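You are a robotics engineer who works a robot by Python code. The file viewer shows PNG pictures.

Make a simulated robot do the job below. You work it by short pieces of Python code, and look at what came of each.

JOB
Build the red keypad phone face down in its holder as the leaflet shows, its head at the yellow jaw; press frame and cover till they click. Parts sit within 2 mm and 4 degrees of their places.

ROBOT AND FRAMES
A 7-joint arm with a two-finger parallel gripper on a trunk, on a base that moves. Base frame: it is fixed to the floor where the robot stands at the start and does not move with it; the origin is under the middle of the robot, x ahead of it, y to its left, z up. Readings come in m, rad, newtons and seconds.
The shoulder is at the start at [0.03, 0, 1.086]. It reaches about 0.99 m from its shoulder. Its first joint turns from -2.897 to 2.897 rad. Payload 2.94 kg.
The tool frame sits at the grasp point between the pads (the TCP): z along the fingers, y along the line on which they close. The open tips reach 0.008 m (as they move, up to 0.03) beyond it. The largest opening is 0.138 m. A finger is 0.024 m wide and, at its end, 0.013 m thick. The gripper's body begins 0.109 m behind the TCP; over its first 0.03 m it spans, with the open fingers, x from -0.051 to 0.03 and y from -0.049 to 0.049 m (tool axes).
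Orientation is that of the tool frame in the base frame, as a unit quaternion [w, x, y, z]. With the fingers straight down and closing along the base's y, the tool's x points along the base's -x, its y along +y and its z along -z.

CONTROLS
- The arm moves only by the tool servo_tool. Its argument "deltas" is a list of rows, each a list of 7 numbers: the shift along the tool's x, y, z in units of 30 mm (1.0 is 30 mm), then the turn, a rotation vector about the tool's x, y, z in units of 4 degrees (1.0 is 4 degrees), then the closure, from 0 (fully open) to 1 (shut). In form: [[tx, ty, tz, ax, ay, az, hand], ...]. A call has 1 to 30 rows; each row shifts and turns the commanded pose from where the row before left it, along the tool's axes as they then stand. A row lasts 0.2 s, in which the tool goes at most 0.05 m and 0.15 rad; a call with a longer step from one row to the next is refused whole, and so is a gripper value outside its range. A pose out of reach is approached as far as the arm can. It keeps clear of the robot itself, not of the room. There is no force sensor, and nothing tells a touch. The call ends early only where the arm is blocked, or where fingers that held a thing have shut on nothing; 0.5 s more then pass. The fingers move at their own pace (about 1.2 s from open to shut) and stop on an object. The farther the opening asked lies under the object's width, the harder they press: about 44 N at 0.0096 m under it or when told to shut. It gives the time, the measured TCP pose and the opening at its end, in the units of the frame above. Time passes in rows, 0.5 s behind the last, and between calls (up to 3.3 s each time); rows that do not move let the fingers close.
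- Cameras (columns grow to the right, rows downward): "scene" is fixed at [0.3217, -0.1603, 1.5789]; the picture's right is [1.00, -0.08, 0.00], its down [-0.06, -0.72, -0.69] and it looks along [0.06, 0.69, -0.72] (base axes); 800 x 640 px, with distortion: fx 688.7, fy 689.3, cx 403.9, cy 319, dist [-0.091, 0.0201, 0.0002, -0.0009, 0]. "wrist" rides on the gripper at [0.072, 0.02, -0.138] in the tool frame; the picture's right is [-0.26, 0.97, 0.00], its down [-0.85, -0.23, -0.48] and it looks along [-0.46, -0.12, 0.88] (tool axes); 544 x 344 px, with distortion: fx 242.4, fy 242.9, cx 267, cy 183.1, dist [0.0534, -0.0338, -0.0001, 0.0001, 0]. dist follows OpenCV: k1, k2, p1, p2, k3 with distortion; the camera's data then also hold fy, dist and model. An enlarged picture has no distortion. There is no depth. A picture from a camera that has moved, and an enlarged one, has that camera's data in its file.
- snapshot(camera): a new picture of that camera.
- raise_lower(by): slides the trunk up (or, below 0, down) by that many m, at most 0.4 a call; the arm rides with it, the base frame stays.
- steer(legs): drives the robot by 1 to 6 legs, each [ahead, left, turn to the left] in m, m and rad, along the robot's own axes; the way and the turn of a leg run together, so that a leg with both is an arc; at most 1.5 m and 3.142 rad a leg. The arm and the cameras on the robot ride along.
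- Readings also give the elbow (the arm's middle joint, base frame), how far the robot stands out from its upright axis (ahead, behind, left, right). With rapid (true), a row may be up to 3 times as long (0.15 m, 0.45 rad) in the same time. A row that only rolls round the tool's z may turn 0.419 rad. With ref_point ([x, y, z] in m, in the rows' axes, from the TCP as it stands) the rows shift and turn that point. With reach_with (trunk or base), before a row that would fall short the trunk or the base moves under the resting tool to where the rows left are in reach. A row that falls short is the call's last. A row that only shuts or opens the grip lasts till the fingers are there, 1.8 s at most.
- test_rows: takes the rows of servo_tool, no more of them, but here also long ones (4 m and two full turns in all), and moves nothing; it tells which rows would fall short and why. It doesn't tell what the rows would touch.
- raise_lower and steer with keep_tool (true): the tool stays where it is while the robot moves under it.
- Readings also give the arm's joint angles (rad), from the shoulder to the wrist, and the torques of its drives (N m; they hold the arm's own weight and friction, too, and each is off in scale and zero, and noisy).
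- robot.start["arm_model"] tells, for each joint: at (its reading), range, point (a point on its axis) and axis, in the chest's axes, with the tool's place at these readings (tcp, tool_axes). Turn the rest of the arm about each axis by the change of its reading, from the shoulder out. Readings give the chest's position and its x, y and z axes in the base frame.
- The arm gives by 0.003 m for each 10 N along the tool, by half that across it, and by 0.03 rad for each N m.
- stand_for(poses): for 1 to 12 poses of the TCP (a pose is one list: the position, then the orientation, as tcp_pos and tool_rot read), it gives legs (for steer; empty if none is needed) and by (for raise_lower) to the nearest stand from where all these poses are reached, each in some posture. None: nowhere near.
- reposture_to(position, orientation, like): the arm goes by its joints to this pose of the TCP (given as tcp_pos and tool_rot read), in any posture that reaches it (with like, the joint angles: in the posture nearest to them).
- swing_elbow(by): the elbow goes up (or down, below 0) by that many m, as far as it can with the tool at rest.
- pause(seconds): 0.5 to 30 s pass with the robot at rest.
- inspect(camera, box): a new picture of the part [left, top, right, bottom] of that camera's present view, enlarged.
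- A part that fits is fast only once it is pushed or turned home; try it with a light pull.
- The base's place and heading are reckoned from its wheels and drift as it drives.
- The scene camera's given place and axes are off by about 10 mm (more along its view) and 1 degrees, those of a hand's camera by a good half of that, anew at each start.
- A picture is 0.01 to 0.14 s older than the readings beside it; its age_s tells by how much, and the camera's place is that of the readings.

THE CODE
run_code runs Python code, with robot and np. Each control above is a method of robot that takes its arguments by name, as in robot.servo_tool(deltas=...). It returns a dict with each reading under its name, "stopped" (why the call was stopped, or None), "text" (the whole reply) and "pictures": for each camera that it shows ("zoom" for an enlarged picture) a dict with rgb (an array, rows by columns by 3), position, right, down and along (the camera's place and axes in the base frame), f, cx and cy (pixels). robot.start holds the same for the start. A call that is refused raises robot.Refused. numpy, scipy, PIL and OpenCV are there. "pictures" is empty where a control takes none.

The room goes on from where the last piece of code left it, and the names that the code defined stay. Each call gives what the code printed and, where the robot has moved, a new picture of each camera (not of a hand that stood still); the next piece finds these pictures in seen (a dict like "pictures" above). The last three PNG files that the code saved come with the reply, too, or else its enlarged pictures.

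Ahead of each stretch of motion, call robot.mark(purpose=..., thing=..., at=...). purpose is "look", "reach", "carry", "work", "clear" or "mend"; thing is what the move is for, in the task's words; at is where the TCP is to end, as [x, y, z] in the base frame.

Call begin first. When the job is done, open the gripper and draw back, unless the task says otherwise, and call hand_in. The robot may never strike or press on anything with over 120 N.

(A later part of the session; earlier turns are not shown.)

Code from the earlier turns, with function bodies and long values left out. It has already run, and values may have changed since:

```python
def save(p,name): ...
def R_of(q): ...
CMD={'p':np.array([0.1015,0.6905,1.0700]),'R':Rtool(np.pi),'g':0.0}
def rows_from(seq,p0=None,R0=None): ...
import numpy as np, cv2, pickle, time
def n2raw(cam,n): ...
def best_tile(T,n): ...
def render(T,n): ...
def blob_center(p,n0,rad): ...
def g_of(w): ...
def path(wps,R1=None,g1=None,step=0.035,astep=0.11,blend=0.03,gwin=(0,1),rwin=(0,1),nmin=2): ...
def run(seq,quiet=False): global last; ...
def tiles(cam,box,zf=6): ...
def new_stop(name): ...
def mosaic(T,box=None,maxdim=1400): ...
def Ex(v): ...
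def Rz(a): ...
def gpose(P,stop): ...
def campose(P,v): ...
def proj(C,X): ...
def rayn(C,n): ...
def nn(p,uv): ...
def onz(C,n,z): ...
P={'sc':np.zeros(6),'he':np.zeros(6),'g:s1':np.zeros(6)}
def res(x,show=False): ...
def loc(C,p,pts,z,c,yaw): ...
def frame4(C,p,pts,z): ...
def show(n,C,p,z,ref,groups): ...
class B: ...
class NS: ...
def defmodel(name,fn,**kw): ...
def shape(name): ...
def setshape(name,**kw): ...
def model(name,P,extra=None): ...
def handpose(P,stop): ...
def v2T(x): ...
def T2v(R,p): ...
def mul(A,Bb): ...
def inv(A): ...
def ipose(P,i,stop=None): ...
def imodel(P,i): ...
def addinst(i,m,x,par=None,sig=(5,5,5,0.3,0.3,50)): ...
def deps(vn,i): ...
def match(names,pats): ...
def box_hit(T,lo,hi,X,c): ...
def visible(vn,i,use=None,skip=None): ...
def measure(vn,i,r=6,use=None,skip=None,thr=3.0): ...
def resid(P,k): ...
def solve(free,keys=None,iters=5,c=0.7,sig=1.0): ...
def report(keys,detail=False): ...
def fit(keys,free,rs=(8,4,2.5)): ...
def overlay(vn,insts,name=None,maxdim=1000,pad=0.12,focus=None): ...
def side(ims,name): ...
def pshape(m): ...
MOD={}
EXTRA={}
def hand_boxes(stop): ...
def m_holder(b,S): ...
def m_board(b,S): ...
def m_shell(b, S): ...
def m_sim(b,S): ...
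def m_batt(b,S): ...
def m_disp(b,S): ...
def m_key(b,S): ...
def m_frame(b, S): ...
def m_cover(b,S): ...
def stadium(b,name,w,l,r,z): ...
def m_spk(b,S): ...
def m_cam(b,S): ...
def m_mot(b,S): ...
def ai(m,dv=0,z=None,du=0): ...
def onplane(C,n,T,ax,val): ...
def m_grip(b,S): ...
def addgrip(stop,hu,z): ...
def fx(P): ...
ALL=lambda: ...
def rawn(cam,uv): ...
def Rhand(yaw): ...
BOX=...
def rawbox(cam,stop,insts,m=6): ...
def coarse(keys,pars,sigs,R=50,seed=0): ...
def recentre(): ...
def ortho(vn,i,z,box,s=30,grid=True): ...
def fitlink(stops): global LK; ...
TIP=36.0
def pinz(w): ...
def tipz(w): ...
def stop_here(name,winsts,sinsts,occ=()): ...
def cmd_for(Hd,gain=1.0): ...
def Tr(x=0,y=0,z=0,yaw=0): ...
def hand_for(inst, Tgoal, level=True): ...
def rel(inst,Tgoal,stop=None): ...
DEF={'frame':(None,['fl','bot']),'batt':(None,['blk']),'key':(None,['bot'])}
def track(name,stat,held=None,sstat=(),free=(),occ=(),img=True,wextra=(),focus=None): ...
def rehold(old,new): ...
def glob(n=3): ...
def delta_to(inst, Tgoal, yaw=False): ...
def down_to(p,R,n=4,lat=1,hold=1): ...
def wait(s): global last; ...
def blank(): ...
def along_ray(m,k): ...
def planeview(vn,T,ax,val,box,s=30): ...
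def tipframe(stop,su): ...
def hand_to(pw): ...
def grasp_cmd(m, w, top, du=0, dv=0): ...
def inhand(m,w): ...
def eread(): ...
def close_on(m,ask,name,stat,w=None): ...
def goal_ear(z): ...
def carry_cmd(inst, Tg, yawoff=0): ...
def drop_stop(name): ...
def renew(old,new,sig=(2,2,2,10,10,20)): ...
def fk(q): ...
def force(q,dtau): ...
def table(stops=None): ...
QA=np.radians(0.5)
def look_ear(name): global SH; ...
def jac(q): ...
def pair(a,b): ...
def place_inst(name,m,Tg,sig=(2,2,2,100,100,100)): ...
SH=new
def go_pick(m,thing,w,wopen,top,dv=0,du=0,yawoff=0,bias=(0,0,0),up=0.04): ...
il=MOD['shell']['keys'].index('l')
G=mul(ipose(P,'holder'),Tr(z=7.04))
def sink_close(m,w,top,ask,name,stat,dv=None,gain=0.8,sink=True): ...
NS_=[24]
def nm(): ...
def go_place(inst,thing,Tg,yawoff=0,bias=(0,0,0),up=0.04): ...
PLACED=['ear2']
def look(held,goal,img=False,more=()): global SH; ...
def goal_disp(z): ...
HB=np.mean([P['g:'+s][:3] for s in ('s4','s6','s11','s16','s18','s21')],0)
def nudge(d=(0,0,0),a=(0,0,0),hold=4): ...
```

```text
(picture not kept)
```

```python
r=nudge((0,0.5,0),(-1,0,0))
look('disp@h2',goal_disp);pair('s26','s27')
```

```text
t 55.5 stopped None cmd [420.5406 614.9716 850.5535] read-cmd mm [ 0.96  1.23 -0.45] mrad [-0.8 -2.9  3.1] w 0.0359
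 q [-0.548, 0.672, 0.278, 1.726, -0.255, 0.785, 2.204] tau [0.36, -17.24, 1.1, -7.73, -0.02, -0.09, -0.05] chest [0.0198, 0.2666, 1.0853]
('W_s27', 'shells27') 172 / 172 med 0.16 inl 1.00 {}
('W_s27', 'holder') 199 / 199 med 0.13 inl 1.00 {}
('W_s27', 'disp@h2') 118 / 118 med 0.21 inl 0.97 {'out.L': 0.7, 'out.R': -1.3}
('W_s27', 'grip@s27') 89 / 96 med 0.24 inl 0.94 {}
('S_s27', 'disp@h2') 98 / 98 med 0.34 inl 0.95 {'bot.H': 0.9, 'out.F': 0.7}
('S_s27', 'shells27') 147 / 147 med 0.06 inl 1.00 {'scr.H': -0.7}
('S_s27', 'grip@s27') 91 / 96 med 0.19 inl 0.95 {}
hand err [ 0.7638 -0.4018 -0.8385 -0.7938 -0.6755  2.336 ] sd [0.03 0.03 0.03 0.6  0.63 0.29] 
grip [31.5215  2.2129 -0.0023 -0.0033  0.9895 39.9264] w 35.942904397976484
disp@h2 [  0.0122   0.2627 -31.9084   2.8679  23.5551  -0.1312] sd [0.01 0.01 0.03 1.05 2.3  0.75]
shells27 [416.0729 630.645  813.568    0.7571  -1.0025 316.1919] sd [0.02 0.02 0.04 0.66 0.91 0.51]
shell in holder [-0.1661 -0.1415 -0.0391  0.6401 -0.9016  0.985 ]
REL [-0.0839  0.0364  4.2505 -7.1474 26.8775  2.1503] tip0 over rim 2.37
 s27 cmd [420.54 614.97 850.55] [ -8.3   2.7 316.3] act [421.3  614.57 849.72] [ -9.3   2.3 318.6] | camrd [-9.6  2.7 -6.8] fk-vis [ 0.68 -0.52 -0.43] [-0.2 -0.2 -1.9] [0.0198, 0.2666, 1.0853]
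s26 s27 [-7.  4. -4. -8. -3. 10.  5.] dcmd [0.  0.5 0. ] dact [  0.24   1.21   0.12 -14.27   1.58  -0.15] res0 [ 0.03 -0.44 -0.4   0.18 -0.55 -0.55]
at 56 s; pictures: scene, wrist, a.png
```

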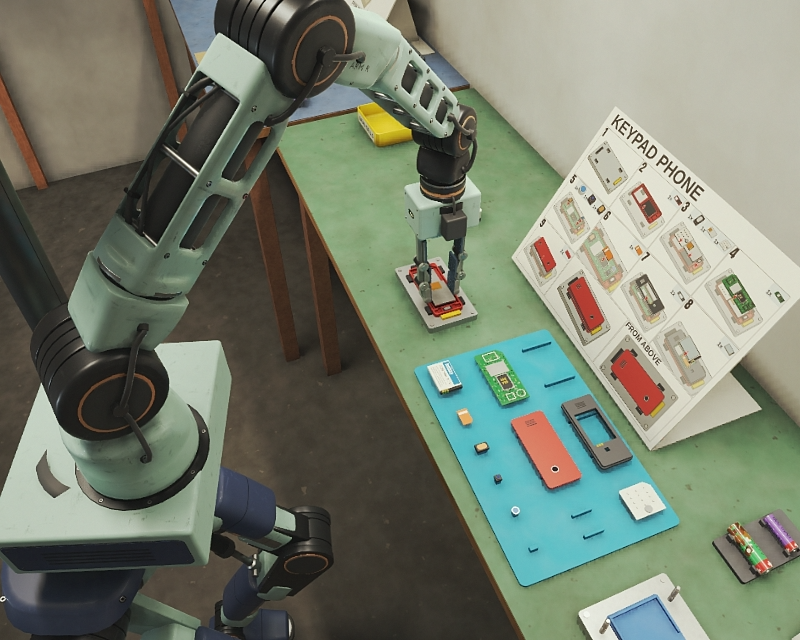

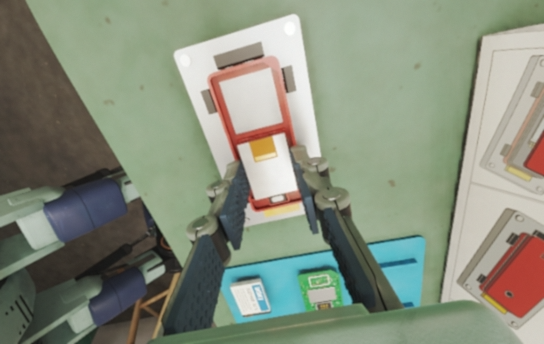

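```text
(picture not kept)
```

```python
def release(wopen,inst,m,goal,z,use=None,skip=None,box=(436,293,90)):
    global SH
    run([(CMD['p'],CMD['R'],g_of(wopen/1000))]*3)
    place_inst(inst,m,goal(z),sig=(2,2,2,100,100,100 if m!='mot' else .01));DEF[inst]=(use,skip)
    name=nm();new='shell'+name;renew(SH,new,(1,1,.3,1,1,10));SH=new
    track(name,[SH,'holder',inst],None,sstat=[SH,inst],free=[SH,inst],occ=[SH,inst]+PLACED,focus=[inst]);PLACED.append(inst)
    print('shell in holder',rel(SH,G));print('SEAT',rel(inst,goal(0)))
release(40,'disp2','disp',goal_disp,-2.5,skip=['bot'])
```

```text
t 56.5 stopped None cmd [420.5406 614.9716 850.5535] read-cmd mm [ 0.96  1.23 -0.35] mrad [ 0.4 -1.3  3.1] w 0.0405
 q [-0.548, 0.672, 0.278, 1.726, -0.255, 0.785, 2.204] tau [0.19, -17.28, 1.11, -7.88, -0.04, -0.06, -0.02] chest [0.0198, 0.2666, 1.0853]
('W_s28', 'shells28') 225 / 225 med 0.12 inl 1.00 {}
('W_s28', 'holder') 204 / 205 med 0.09 inl 1.00 {}
('W_s28', 'disp2') 116 / 116 med 0.16 inl 1.00 {}
('W_s28', 'grip@s28') 89 / 96 med 0.23 inl 0.94 {}
('S_s28', 'shells28') 142 / 143 med 0.06 inl 1.00 {}
('S_s28', 'disp2') 105 / 105 med 0.24 inl 1.00 {'out.F': 0.9}
('S_s28', 'grip@s28') 95 / 96 med 0.15 inl 0.96 {}
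hand err [ 0.7079 -0.4034 -0.8378 -0.2062 -1.6211  2.4835] sd [0.03 0.03 0.03 0.57 0.59 0.26] 
grip [34.0561  2.1667 -0.0018 -0.0031  0.9816 39.9218] w 41.01216561092139
shells28 [416.0731 630.6362 813.5737   0.598   -0.9555 316.0629] sd [0.02 0.02 0.04 0.65 0.9  0.42]
disp2 [421.0913 614.4346 810.8361  -0.7014  -3.4441 317.5629] sd [0.02 0.03 0.04 1.83 3.65 1.18]
shell in holder [-0.1687 -0.15   -0.0334  0.481  -0.8545  0.8559]
SEAT [-0.2689  0.0106 -2.7272 -1.298  -2.4877  1.5014]
at 57 s; pictures: scene, wrist, a.png
```

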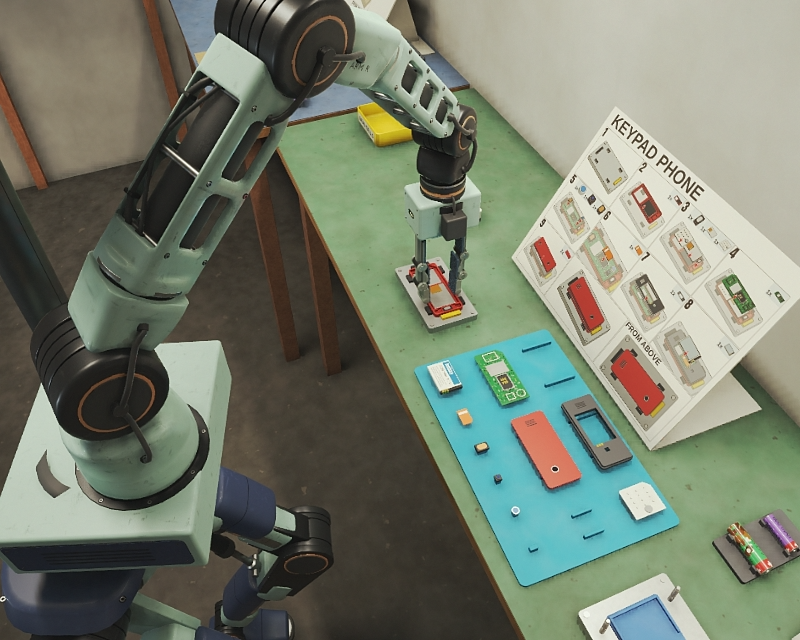

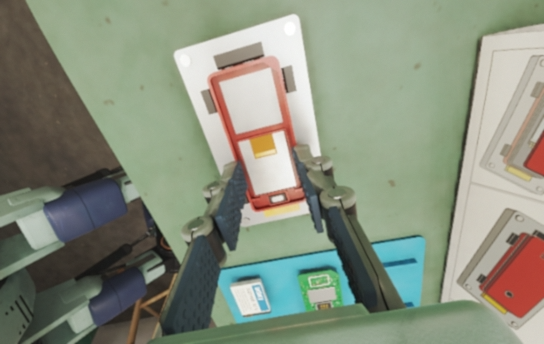

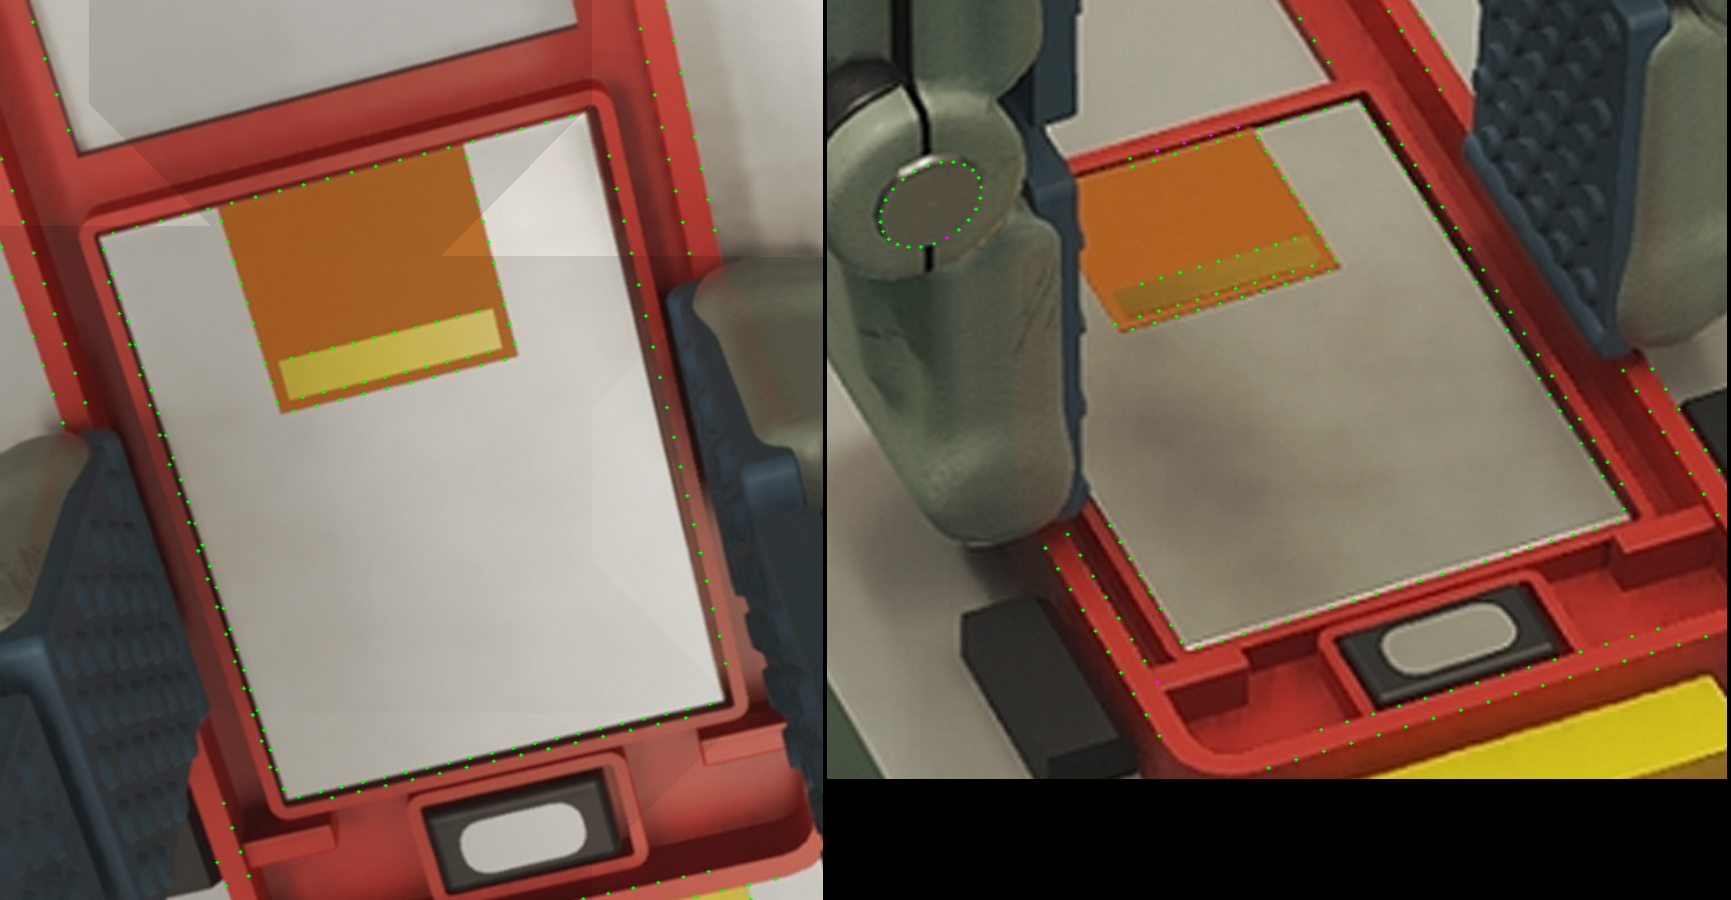

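```python
side([ortho('W_s28',SH,-5.4,[-26,5,26,59],18),ortho('S0','shell',-5.4,[-26,5,26,59],18)],'a.png')
side([ortho('W_s28',SH,-0.8,[8,42,26,59],40),ortho('S0','shell',-0.8,[8,42,26,59],40)],'b.png')
side([ortho('W_s23','key',0,[-25,-25,25,25],18),ortho('S0','key',0,[-25,-25,25,25],18)],'c.png')
pshape('shell');pshape('key');pshape('board')
```

```text
shell {'w': 48.96, 'l': 113.88, 't': 7.06, 'wall': 2.07, 'sv': -16.98, 'sw': 32.87, 'sl': 43.85, 'sz': -5.33, 'kv': 31.93, 'kw': 36.67, 'kl': 36.51, 'kz': -5.34, 'dv': -16.97, 'dw': 36.91, 'dl': 49.96, 'dz': -2.51, 'ev': -48.92, 'ew': 15.85, 'el': 8.78, 'ez': -2.33}
key {'w': 43.64, 'l': 43.04, 't': 0.0, 'c': 7.5, 'dv': -14.47, 'dr': 5.0, 'dz': 1.41}
board {'w': 44.01, 'l': 96.9, 'shu': 0.01, 'shv': 13.47, 'shw': 29.72, 'shl': 20.71, 'shz': 1.55, 'siu': 0.24, 'siv': -12.46, 'siw': 19.27, 'sil': 29.26, 'siz': 0.37, 'sit': 2.02, 'spu': 0.0, 'spv': 36.94, 'spw': 21.19, 'spl': 15.19, 'rz': 1.65, 'rt': 1.2, 'cu': -4.04, 'cv': -39.48, 'cw': 11.59, 'mu': 12.0, 'mv': -39.51, 'mr': 6.53}
at 57 s; pictures: a.png, b.png, c.png
```

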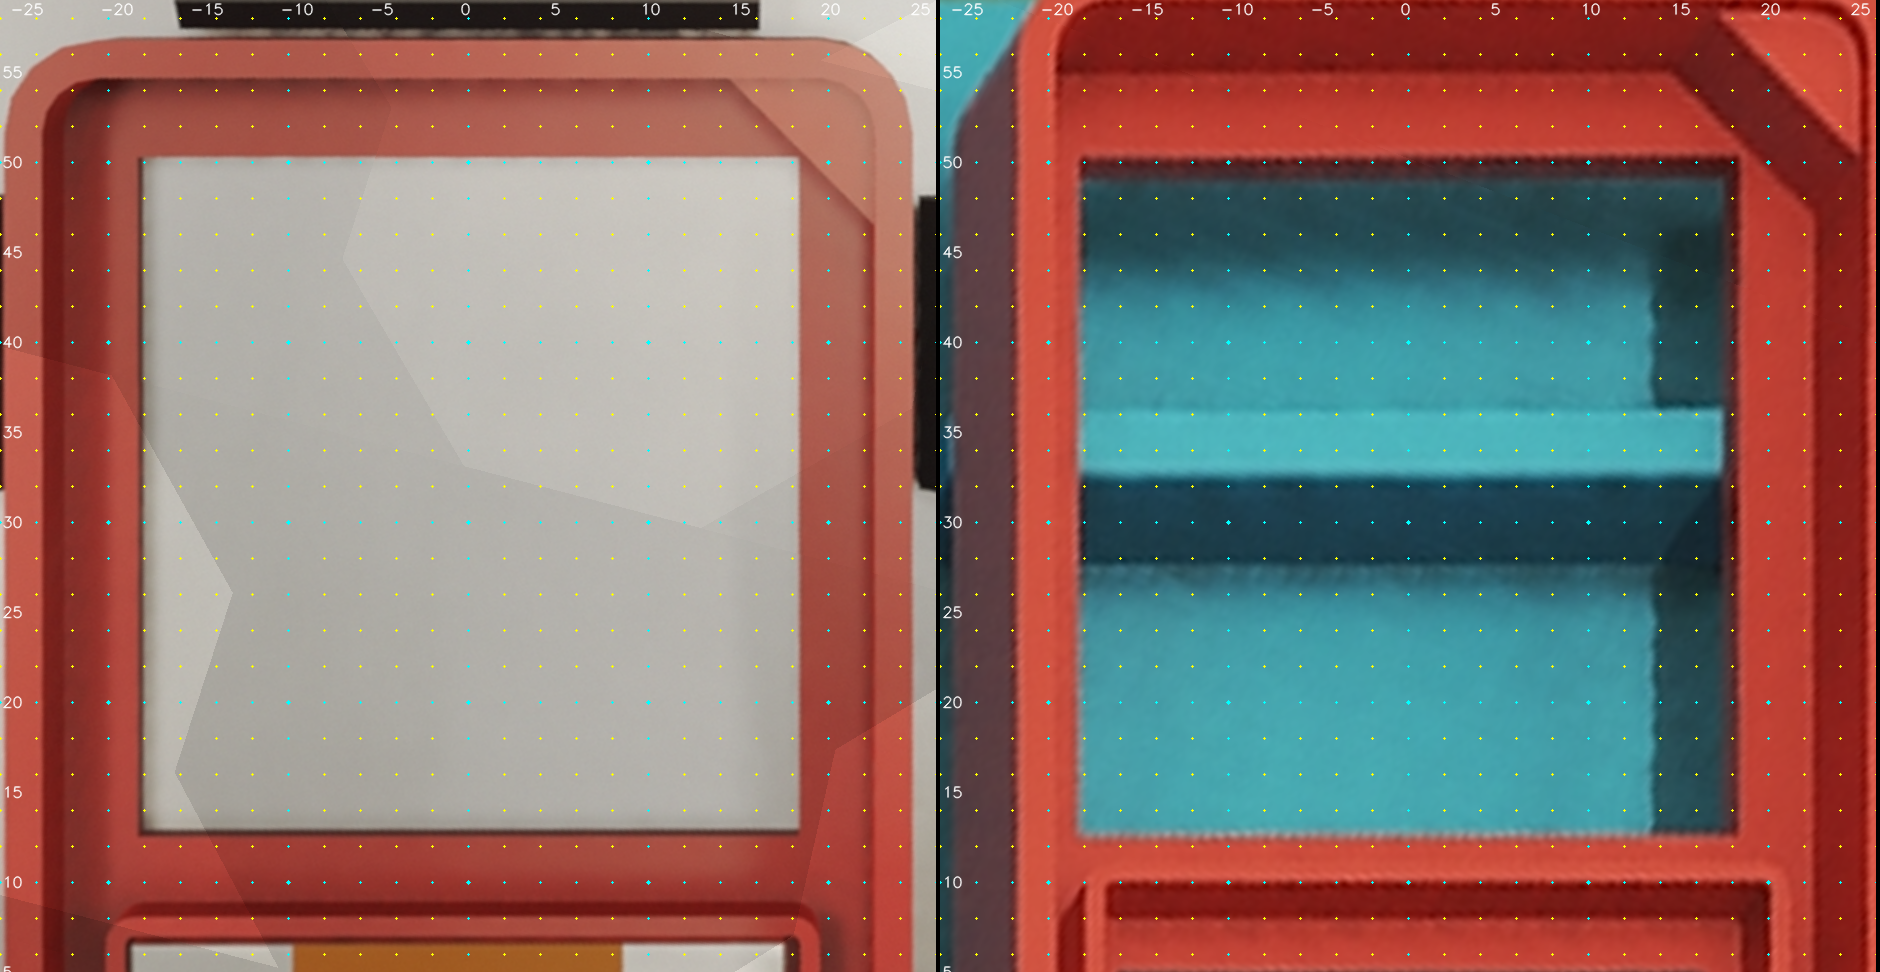

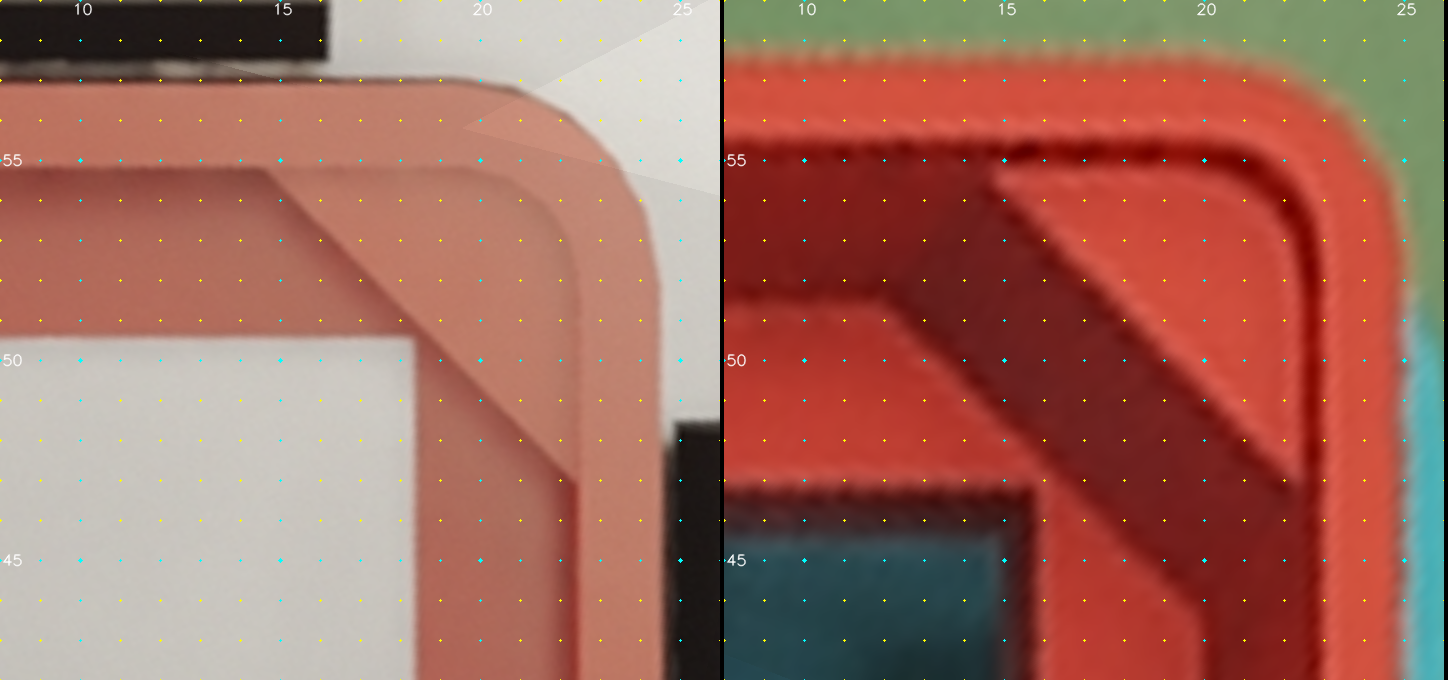

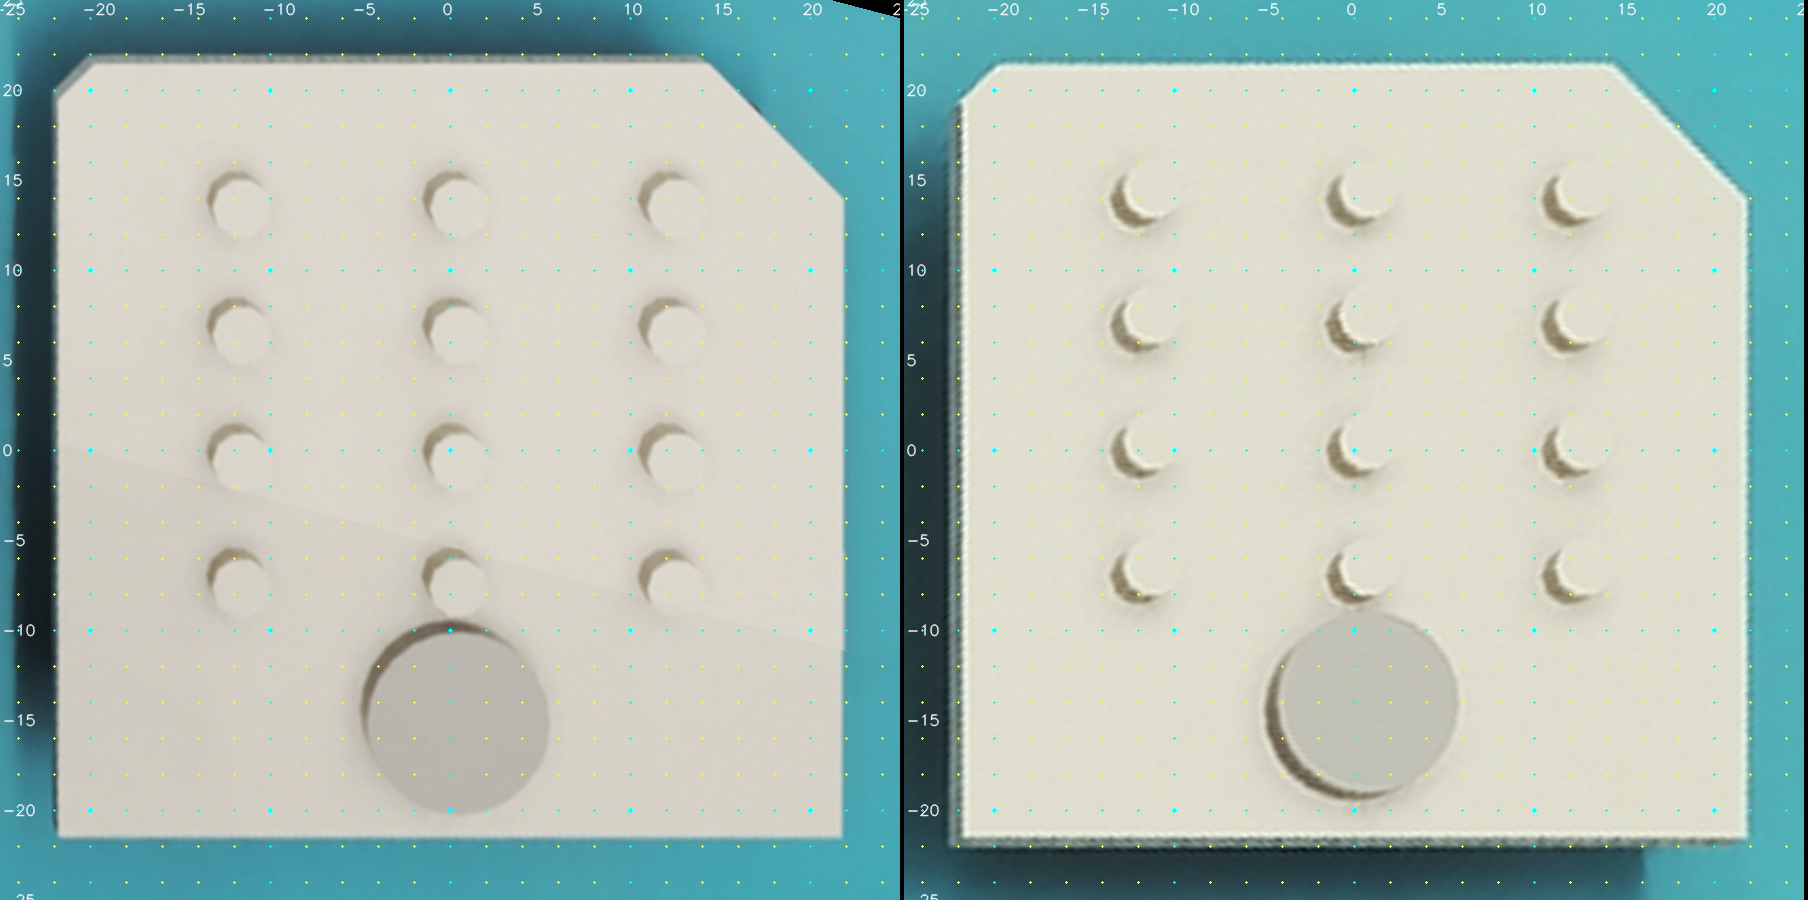

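```python
L4=tiles('scene',[728,290,738,300],zf=10);L3=tiles('scene',[682,248,692,258],zf=10)
ML4=mosaic(L4,maxdim=1600);save(ML4,'a.png');ML3=mosaic(L3,maxdim=1600);save(ML3,'b.png')
```

```text
at 57 s; pictures: a.png, b.png
```

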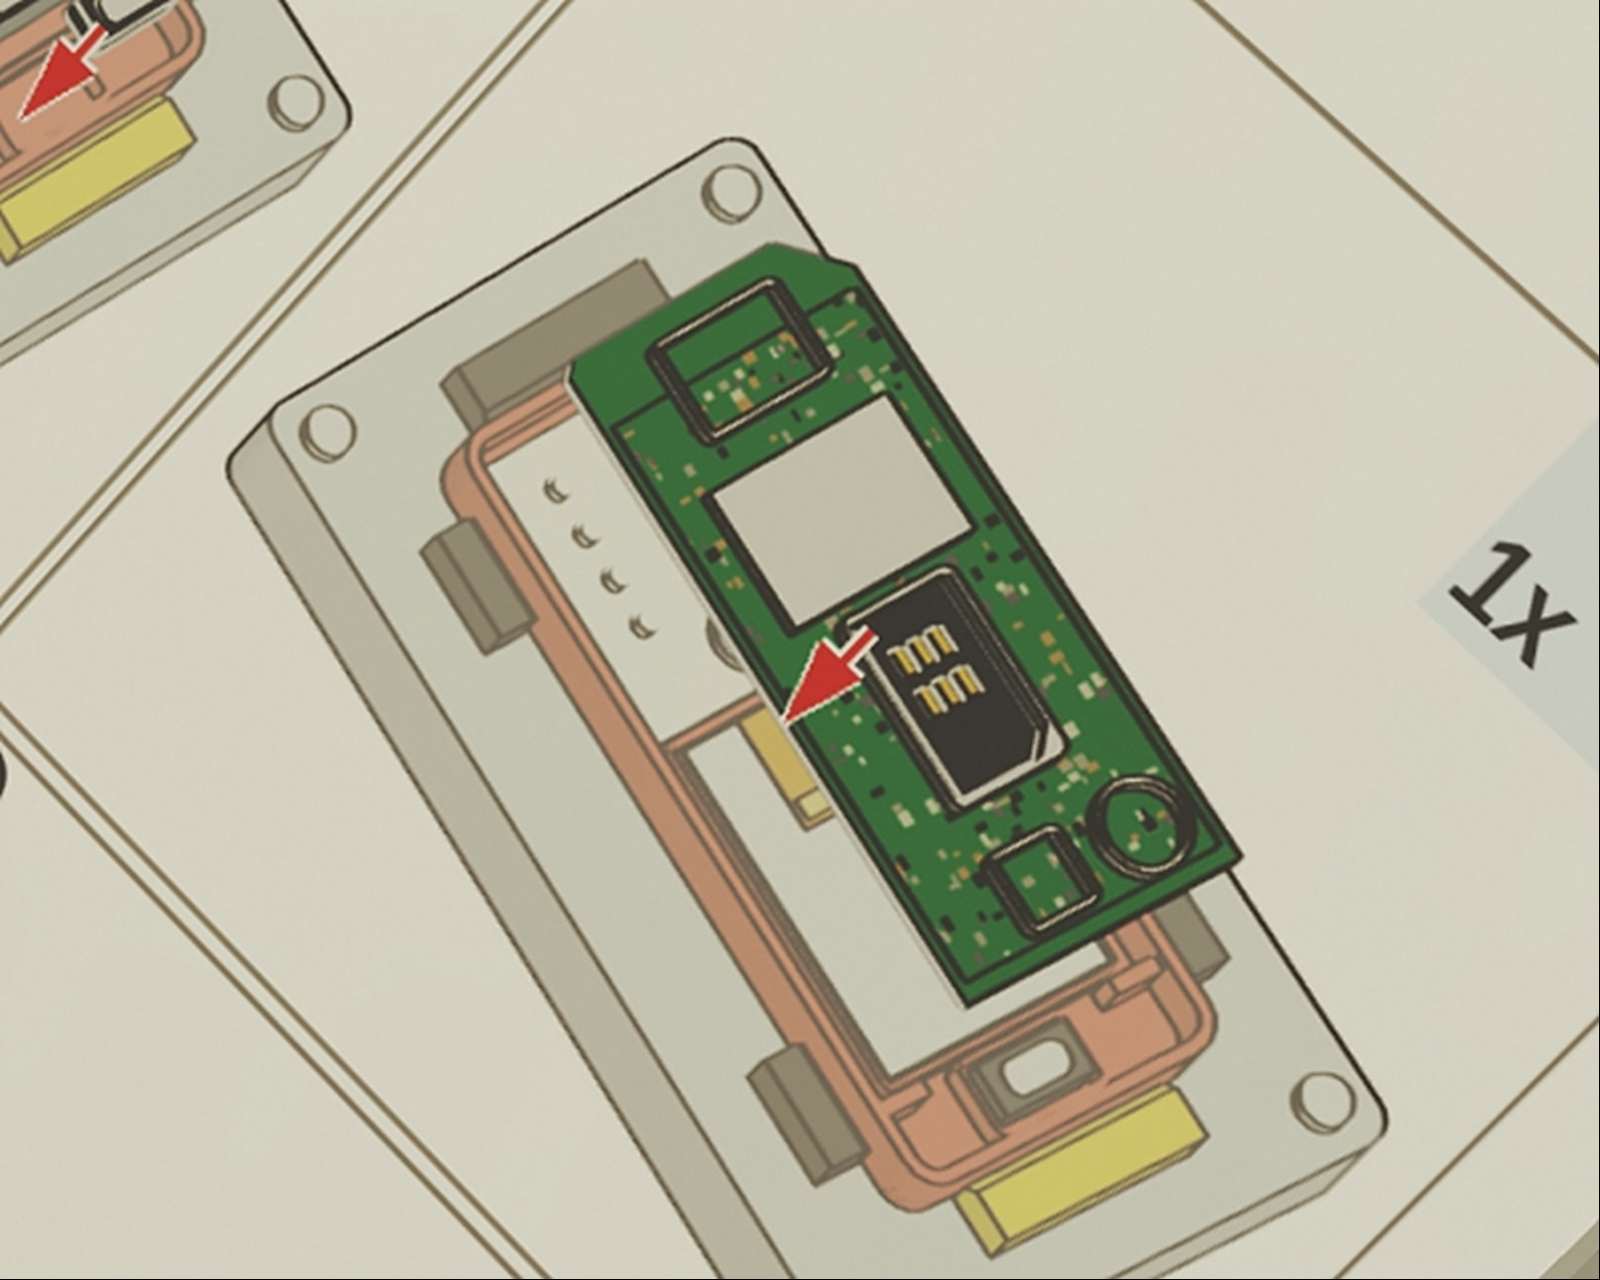

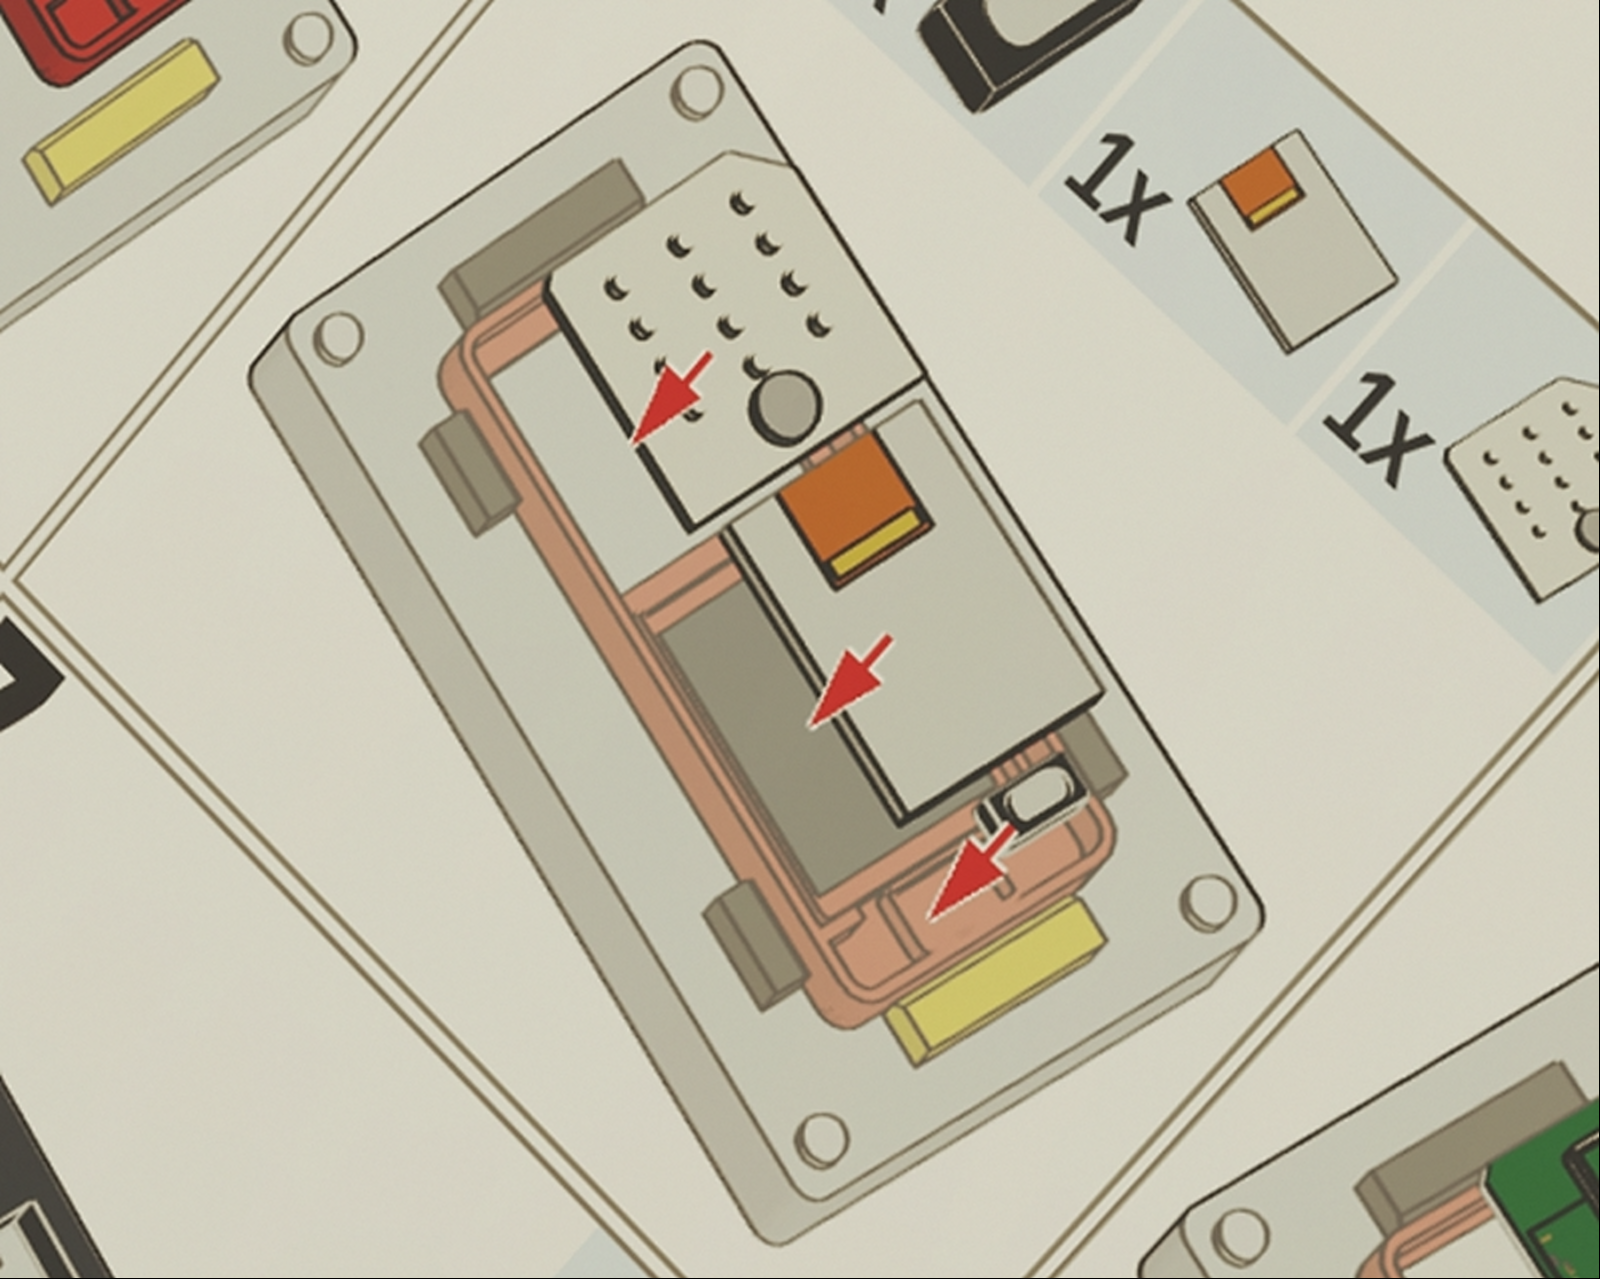

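```python
BOX['key']=((-21.8,-21.5,-1.5),(21.8,21.5,0.5))
r=go_pick('key','keypad',43.7,52,1.15,bias=(0.3,0.7,0.3))
ks=track(nm(),['key','frame'],None,img=False);print(inhand('key',43.7));blank()
```

```text
26
t 61.8 stopped None cmd [639.1964 231.4586 840.966 ] read-cmd mm [ 1.   -0.66 -0.87] mrad [-4.4  0.8  3.2] w 0.0523
 q [0.188, 0.864, 0.209, 1.372, -0.204, 0.929, 1.349] tau [0.3, -20.67, 0.96, -8.52, -0.02, -0.08, -0.04] chest [0.0188, 0.2656, 1.0882]
('W_s29', 'key') 96 / 97 med 0.17 inl 1.00 {}
('W_s29', 'frame') 108 / 111 med 0.21 inl 1.00 {'hole.F': 0.9, 'top.H': -0.7}
('W_s29', 'grip@s29') 93 / 96 med 0.27 inl 0.96 {}
('S_s29', 'grip@s29') 71 / 96 med 0.20 inl 0.96 {}
hand err [-0.3343 -0.0863  0.0579 -3.0269 -0.8777  2.7881] sd [0.03 0.02 0.04 0.68 0.94 0.25] 
grip [40.002   2.4442  0.0146 -0.0068  1.0119 39.9377] w 52.9040210970576
[ 0.8356  0.6709  1.3941  3.1182 -0.0073 -2.7881]
at 62 s; pictures: scene, wrist, a.png
```

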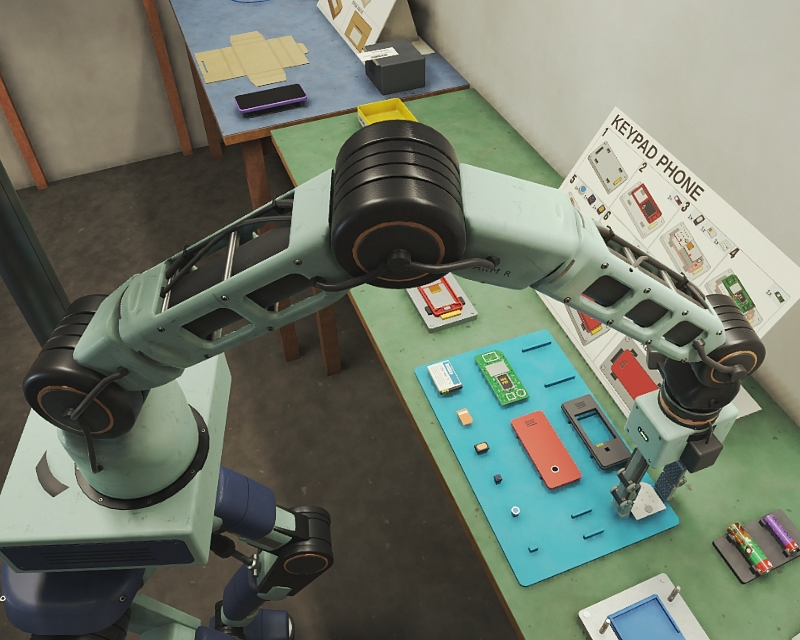

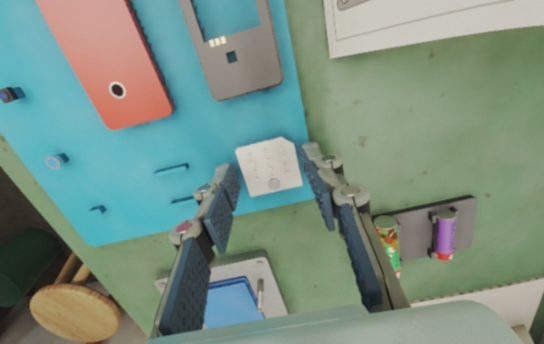

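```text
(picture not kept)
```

```python
def sink_close(m,w,top,asks,stat,dv=None,gain=0.8,sink=True,d=None):
    x=inhand(m,w);seq=[]
    if sink:
        p=grasp_cmd(m,w,top,0,x[1] if dv is None else dv);p=CMD['p']+(p-CMD['p'])*gain
        if d is not None: p=CMD['p']+np.array(d)/1000
        print((p-CMD['p'])*1000)
        seq=down_to(p,CMD['R'],1,1,hold=2);x[2]=top
        if dv is not None: x[1]=dv
    else: p=CMD['p']
    run(seq+[(p,CMD['R'],g_of(a/1000)) for a in list(asks)+[asks[-1]]])
    x[2]-=tipz(w);x[0]=0;x[5]=np.round(x[5]/1570.8)*1570.8
    addinst(m+'@h',m,x,par='hand',sig=(2,2,2,60,60,20 if m!='mot' else .01))
    ks=track(nm(),stat,m+'@h',focus=[m+'@h']);print('in hand',inhand(m+'@h',w));print('moved',rel(m+'@h',ipose(P,m)));return ks
ks=sink_close('key',43.7,1.4,[46.5,43.3,40.1],['frame'],sink=False)
```

```text
t 63.2 stopped None cmd [639.1964 231.4586 840.966 ] read-cmd mm [ 1.   -0.66 -0.67] mrad [-4.4  0.8  3.2] w 0.0437
 q [0.188, 0.864, 0.209, 1.372, -0.204, 0.929, 1.349] tau [0.19, -20.18, 0.99, -8.75, -0.02, -0.07, -0.05] chest [0.0188, 0.2656, 1.0882]
('W_s30', 'frame') 106 / 111 med 0.10 inl 0.99 {'hole.F': 0.9}
('W_s30', 'key@h') 63 / 63 med 0.14 inl 1.00 {}
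('W_s30', 'grip@s30') 92 / 96 med 0.22 inl 0.97 {}
('S_s30', 'key@h') 45 / 45 med 0.07 inl 0.98 {}
('S_s30', 'grip@s30') 75 / 96 med 0.14 inl 0.95 {}
hand err [-0.2724 -0.0059  0.0495 -3.6583 -0.8607  3.9353] sd [0.04 0.03 0.07 0.68 1.06 0.45] 
grip [35.3735  2.1685  0.0043  0.005   0.9928 39.9365] w 43.646996934970296
key@h [ -0.0187   0.9335 -32.1337  -8.6273   5.2902 -12.4762] sd [0.04 0.03 0.08 3.04 3.89 1.65]
in hand [ -0.0187   0.9335   1.5229  -8.6273   5.2902 -12.4762]
moved [ -0.7801   0.3006   0.1191 -12.3475   5.4599  -8.55  ]
at 63 s; pictures: scene, wrist, a.png
```

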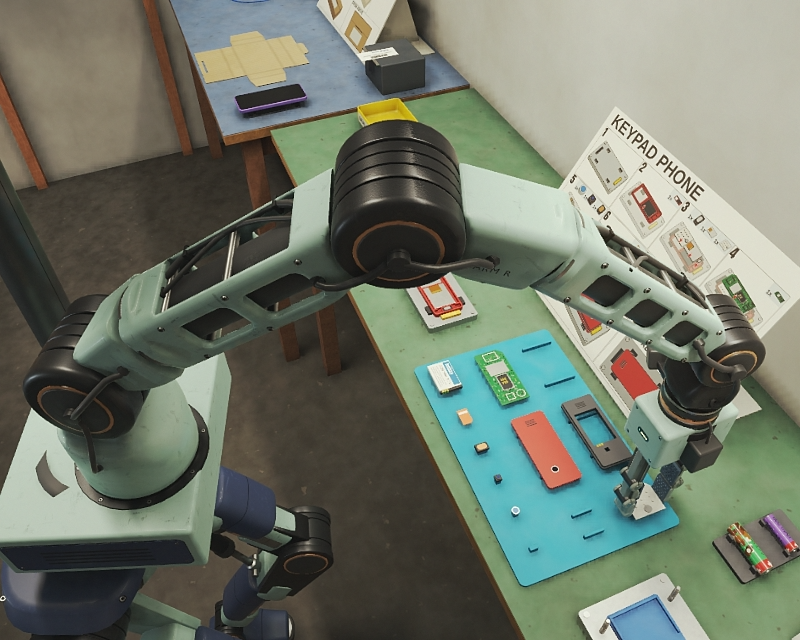

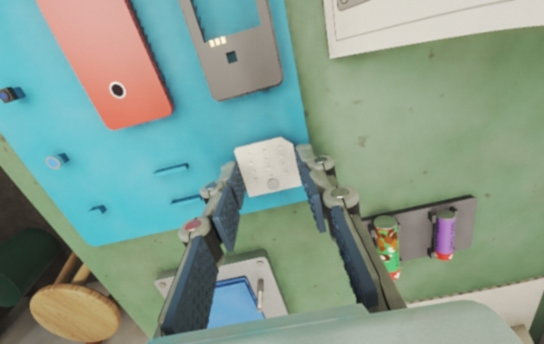

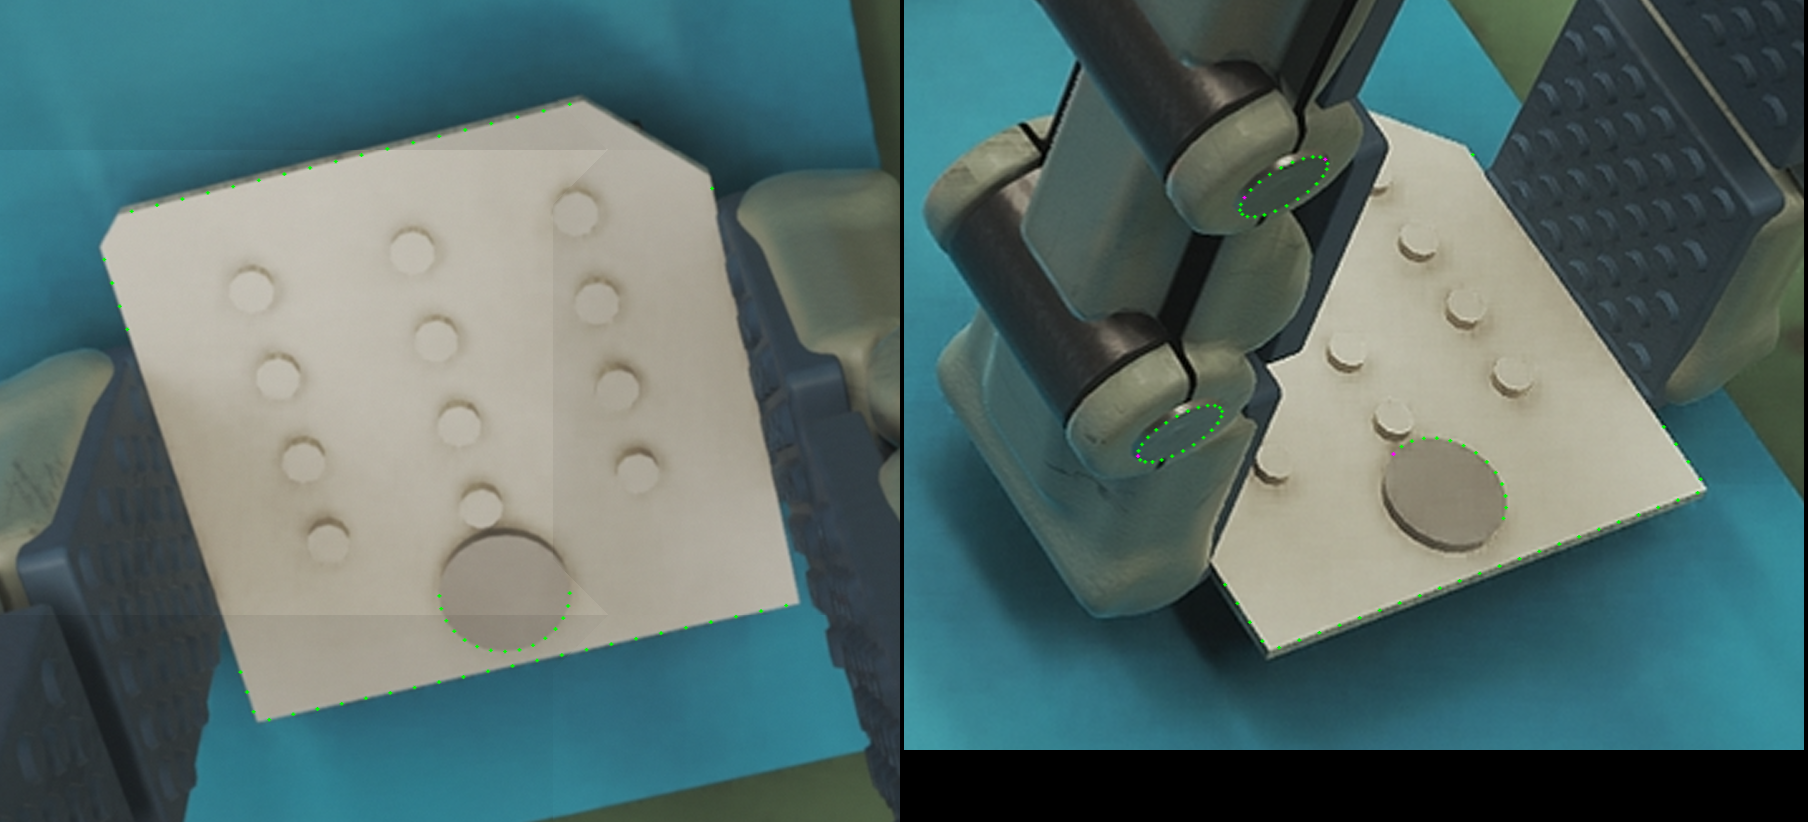

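```python
def goal_key(z): return mul(ipose(P,SH),Tr(0,31.5,z))
HB=np.array([0.4,-0.35,-0.5])
r=go_place('key@h','keypad',goal_key(1.52+2.9),yawoff=-0.008,bias=HB)
addinst('key@h2','key',P['p:key@h'],par='hand',sig=(2,2,2,60,60,15))
look('key@h2',goal_key,img=True)
```

```text
29
t 69.1 stopped None cmd [406.1938 660.0431 850.6463] read-cmd mm [ 1.01  0.96 -0.15] mrad [ 4.9 -3.5 -3.1] w 0.0437
 q [-0.627, 0.71, 0.283, 1.651, -0.251, 0.812, 2.267] tau [0.22, -17.98, 1.17, -8.12, -0.01, -0.06, -0.05] chest [0.0197, 0.266, 1.0858]
('W_s31', 'shells31') 179 / 179 med 0.11 inl 1.00 {}
('W_s31', 'holder') 164 / 164 med 0.13 inl 1.00 {}
('W_s31', 'key@h2') 62 / 63 med 0.11 inl 1.00 {}
('W_s31', 'grip@s31') 88 / 96 med 0.23 inl 0.97 {}
('S_s31', 'key@h2') 62 / 62 med 0.08 inl 1.00 {}
('S_s31', 'shells31') 179 / 180 med 0.06 inl 1.00 {}
('S_s31', 'grip@s31') 96 / 96 med 0.13 inl 0.98 {}
hand err [ 0.0126 -1.2319 -0.414   3.7164 -0.6056 -2.2535] sd [0.03 0.03 0.06 0.61 0.56 0.28] 
grip [35.3813  2.1753 -0.0011  0.0144  1.0055 39.9199] w 43.662662809364285
key@h2 [  0.0098   0.9474 -32.1318  -8.3253   5.7436 -10.894 ] sd [0.04 0.03 0.07 2.12 3.75 1.75]
shells31 [416.0984 630.7164 813.6844   0.9517  -1.0696 316.1742] sd [0.02 0.03 0.04 0.66 0.88 0.57]
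shell in holder [-0.1197 -0.0815  0.0773  0.8346 -0.9687  0.9672]
REL [-0.6011 -0.6631  4.3908 -5.9315  5.0909 -5.2556] tip0 over rim 2.7
 s31 cmd [406.19 660.04 850.65] [  0.   -0.  324.1] act [406.21 658.81 850.23] [  3.3  -1.8 321.8] | camrd [-8.5  2.6 -8.2] fk-vis [ 0.71 -0.09 -0.19] [ 0.7 -1.9 -0.2] [0.0197, 0.266, 1.0858]
at 69 s; pictures: scene, wrist, a.png
```

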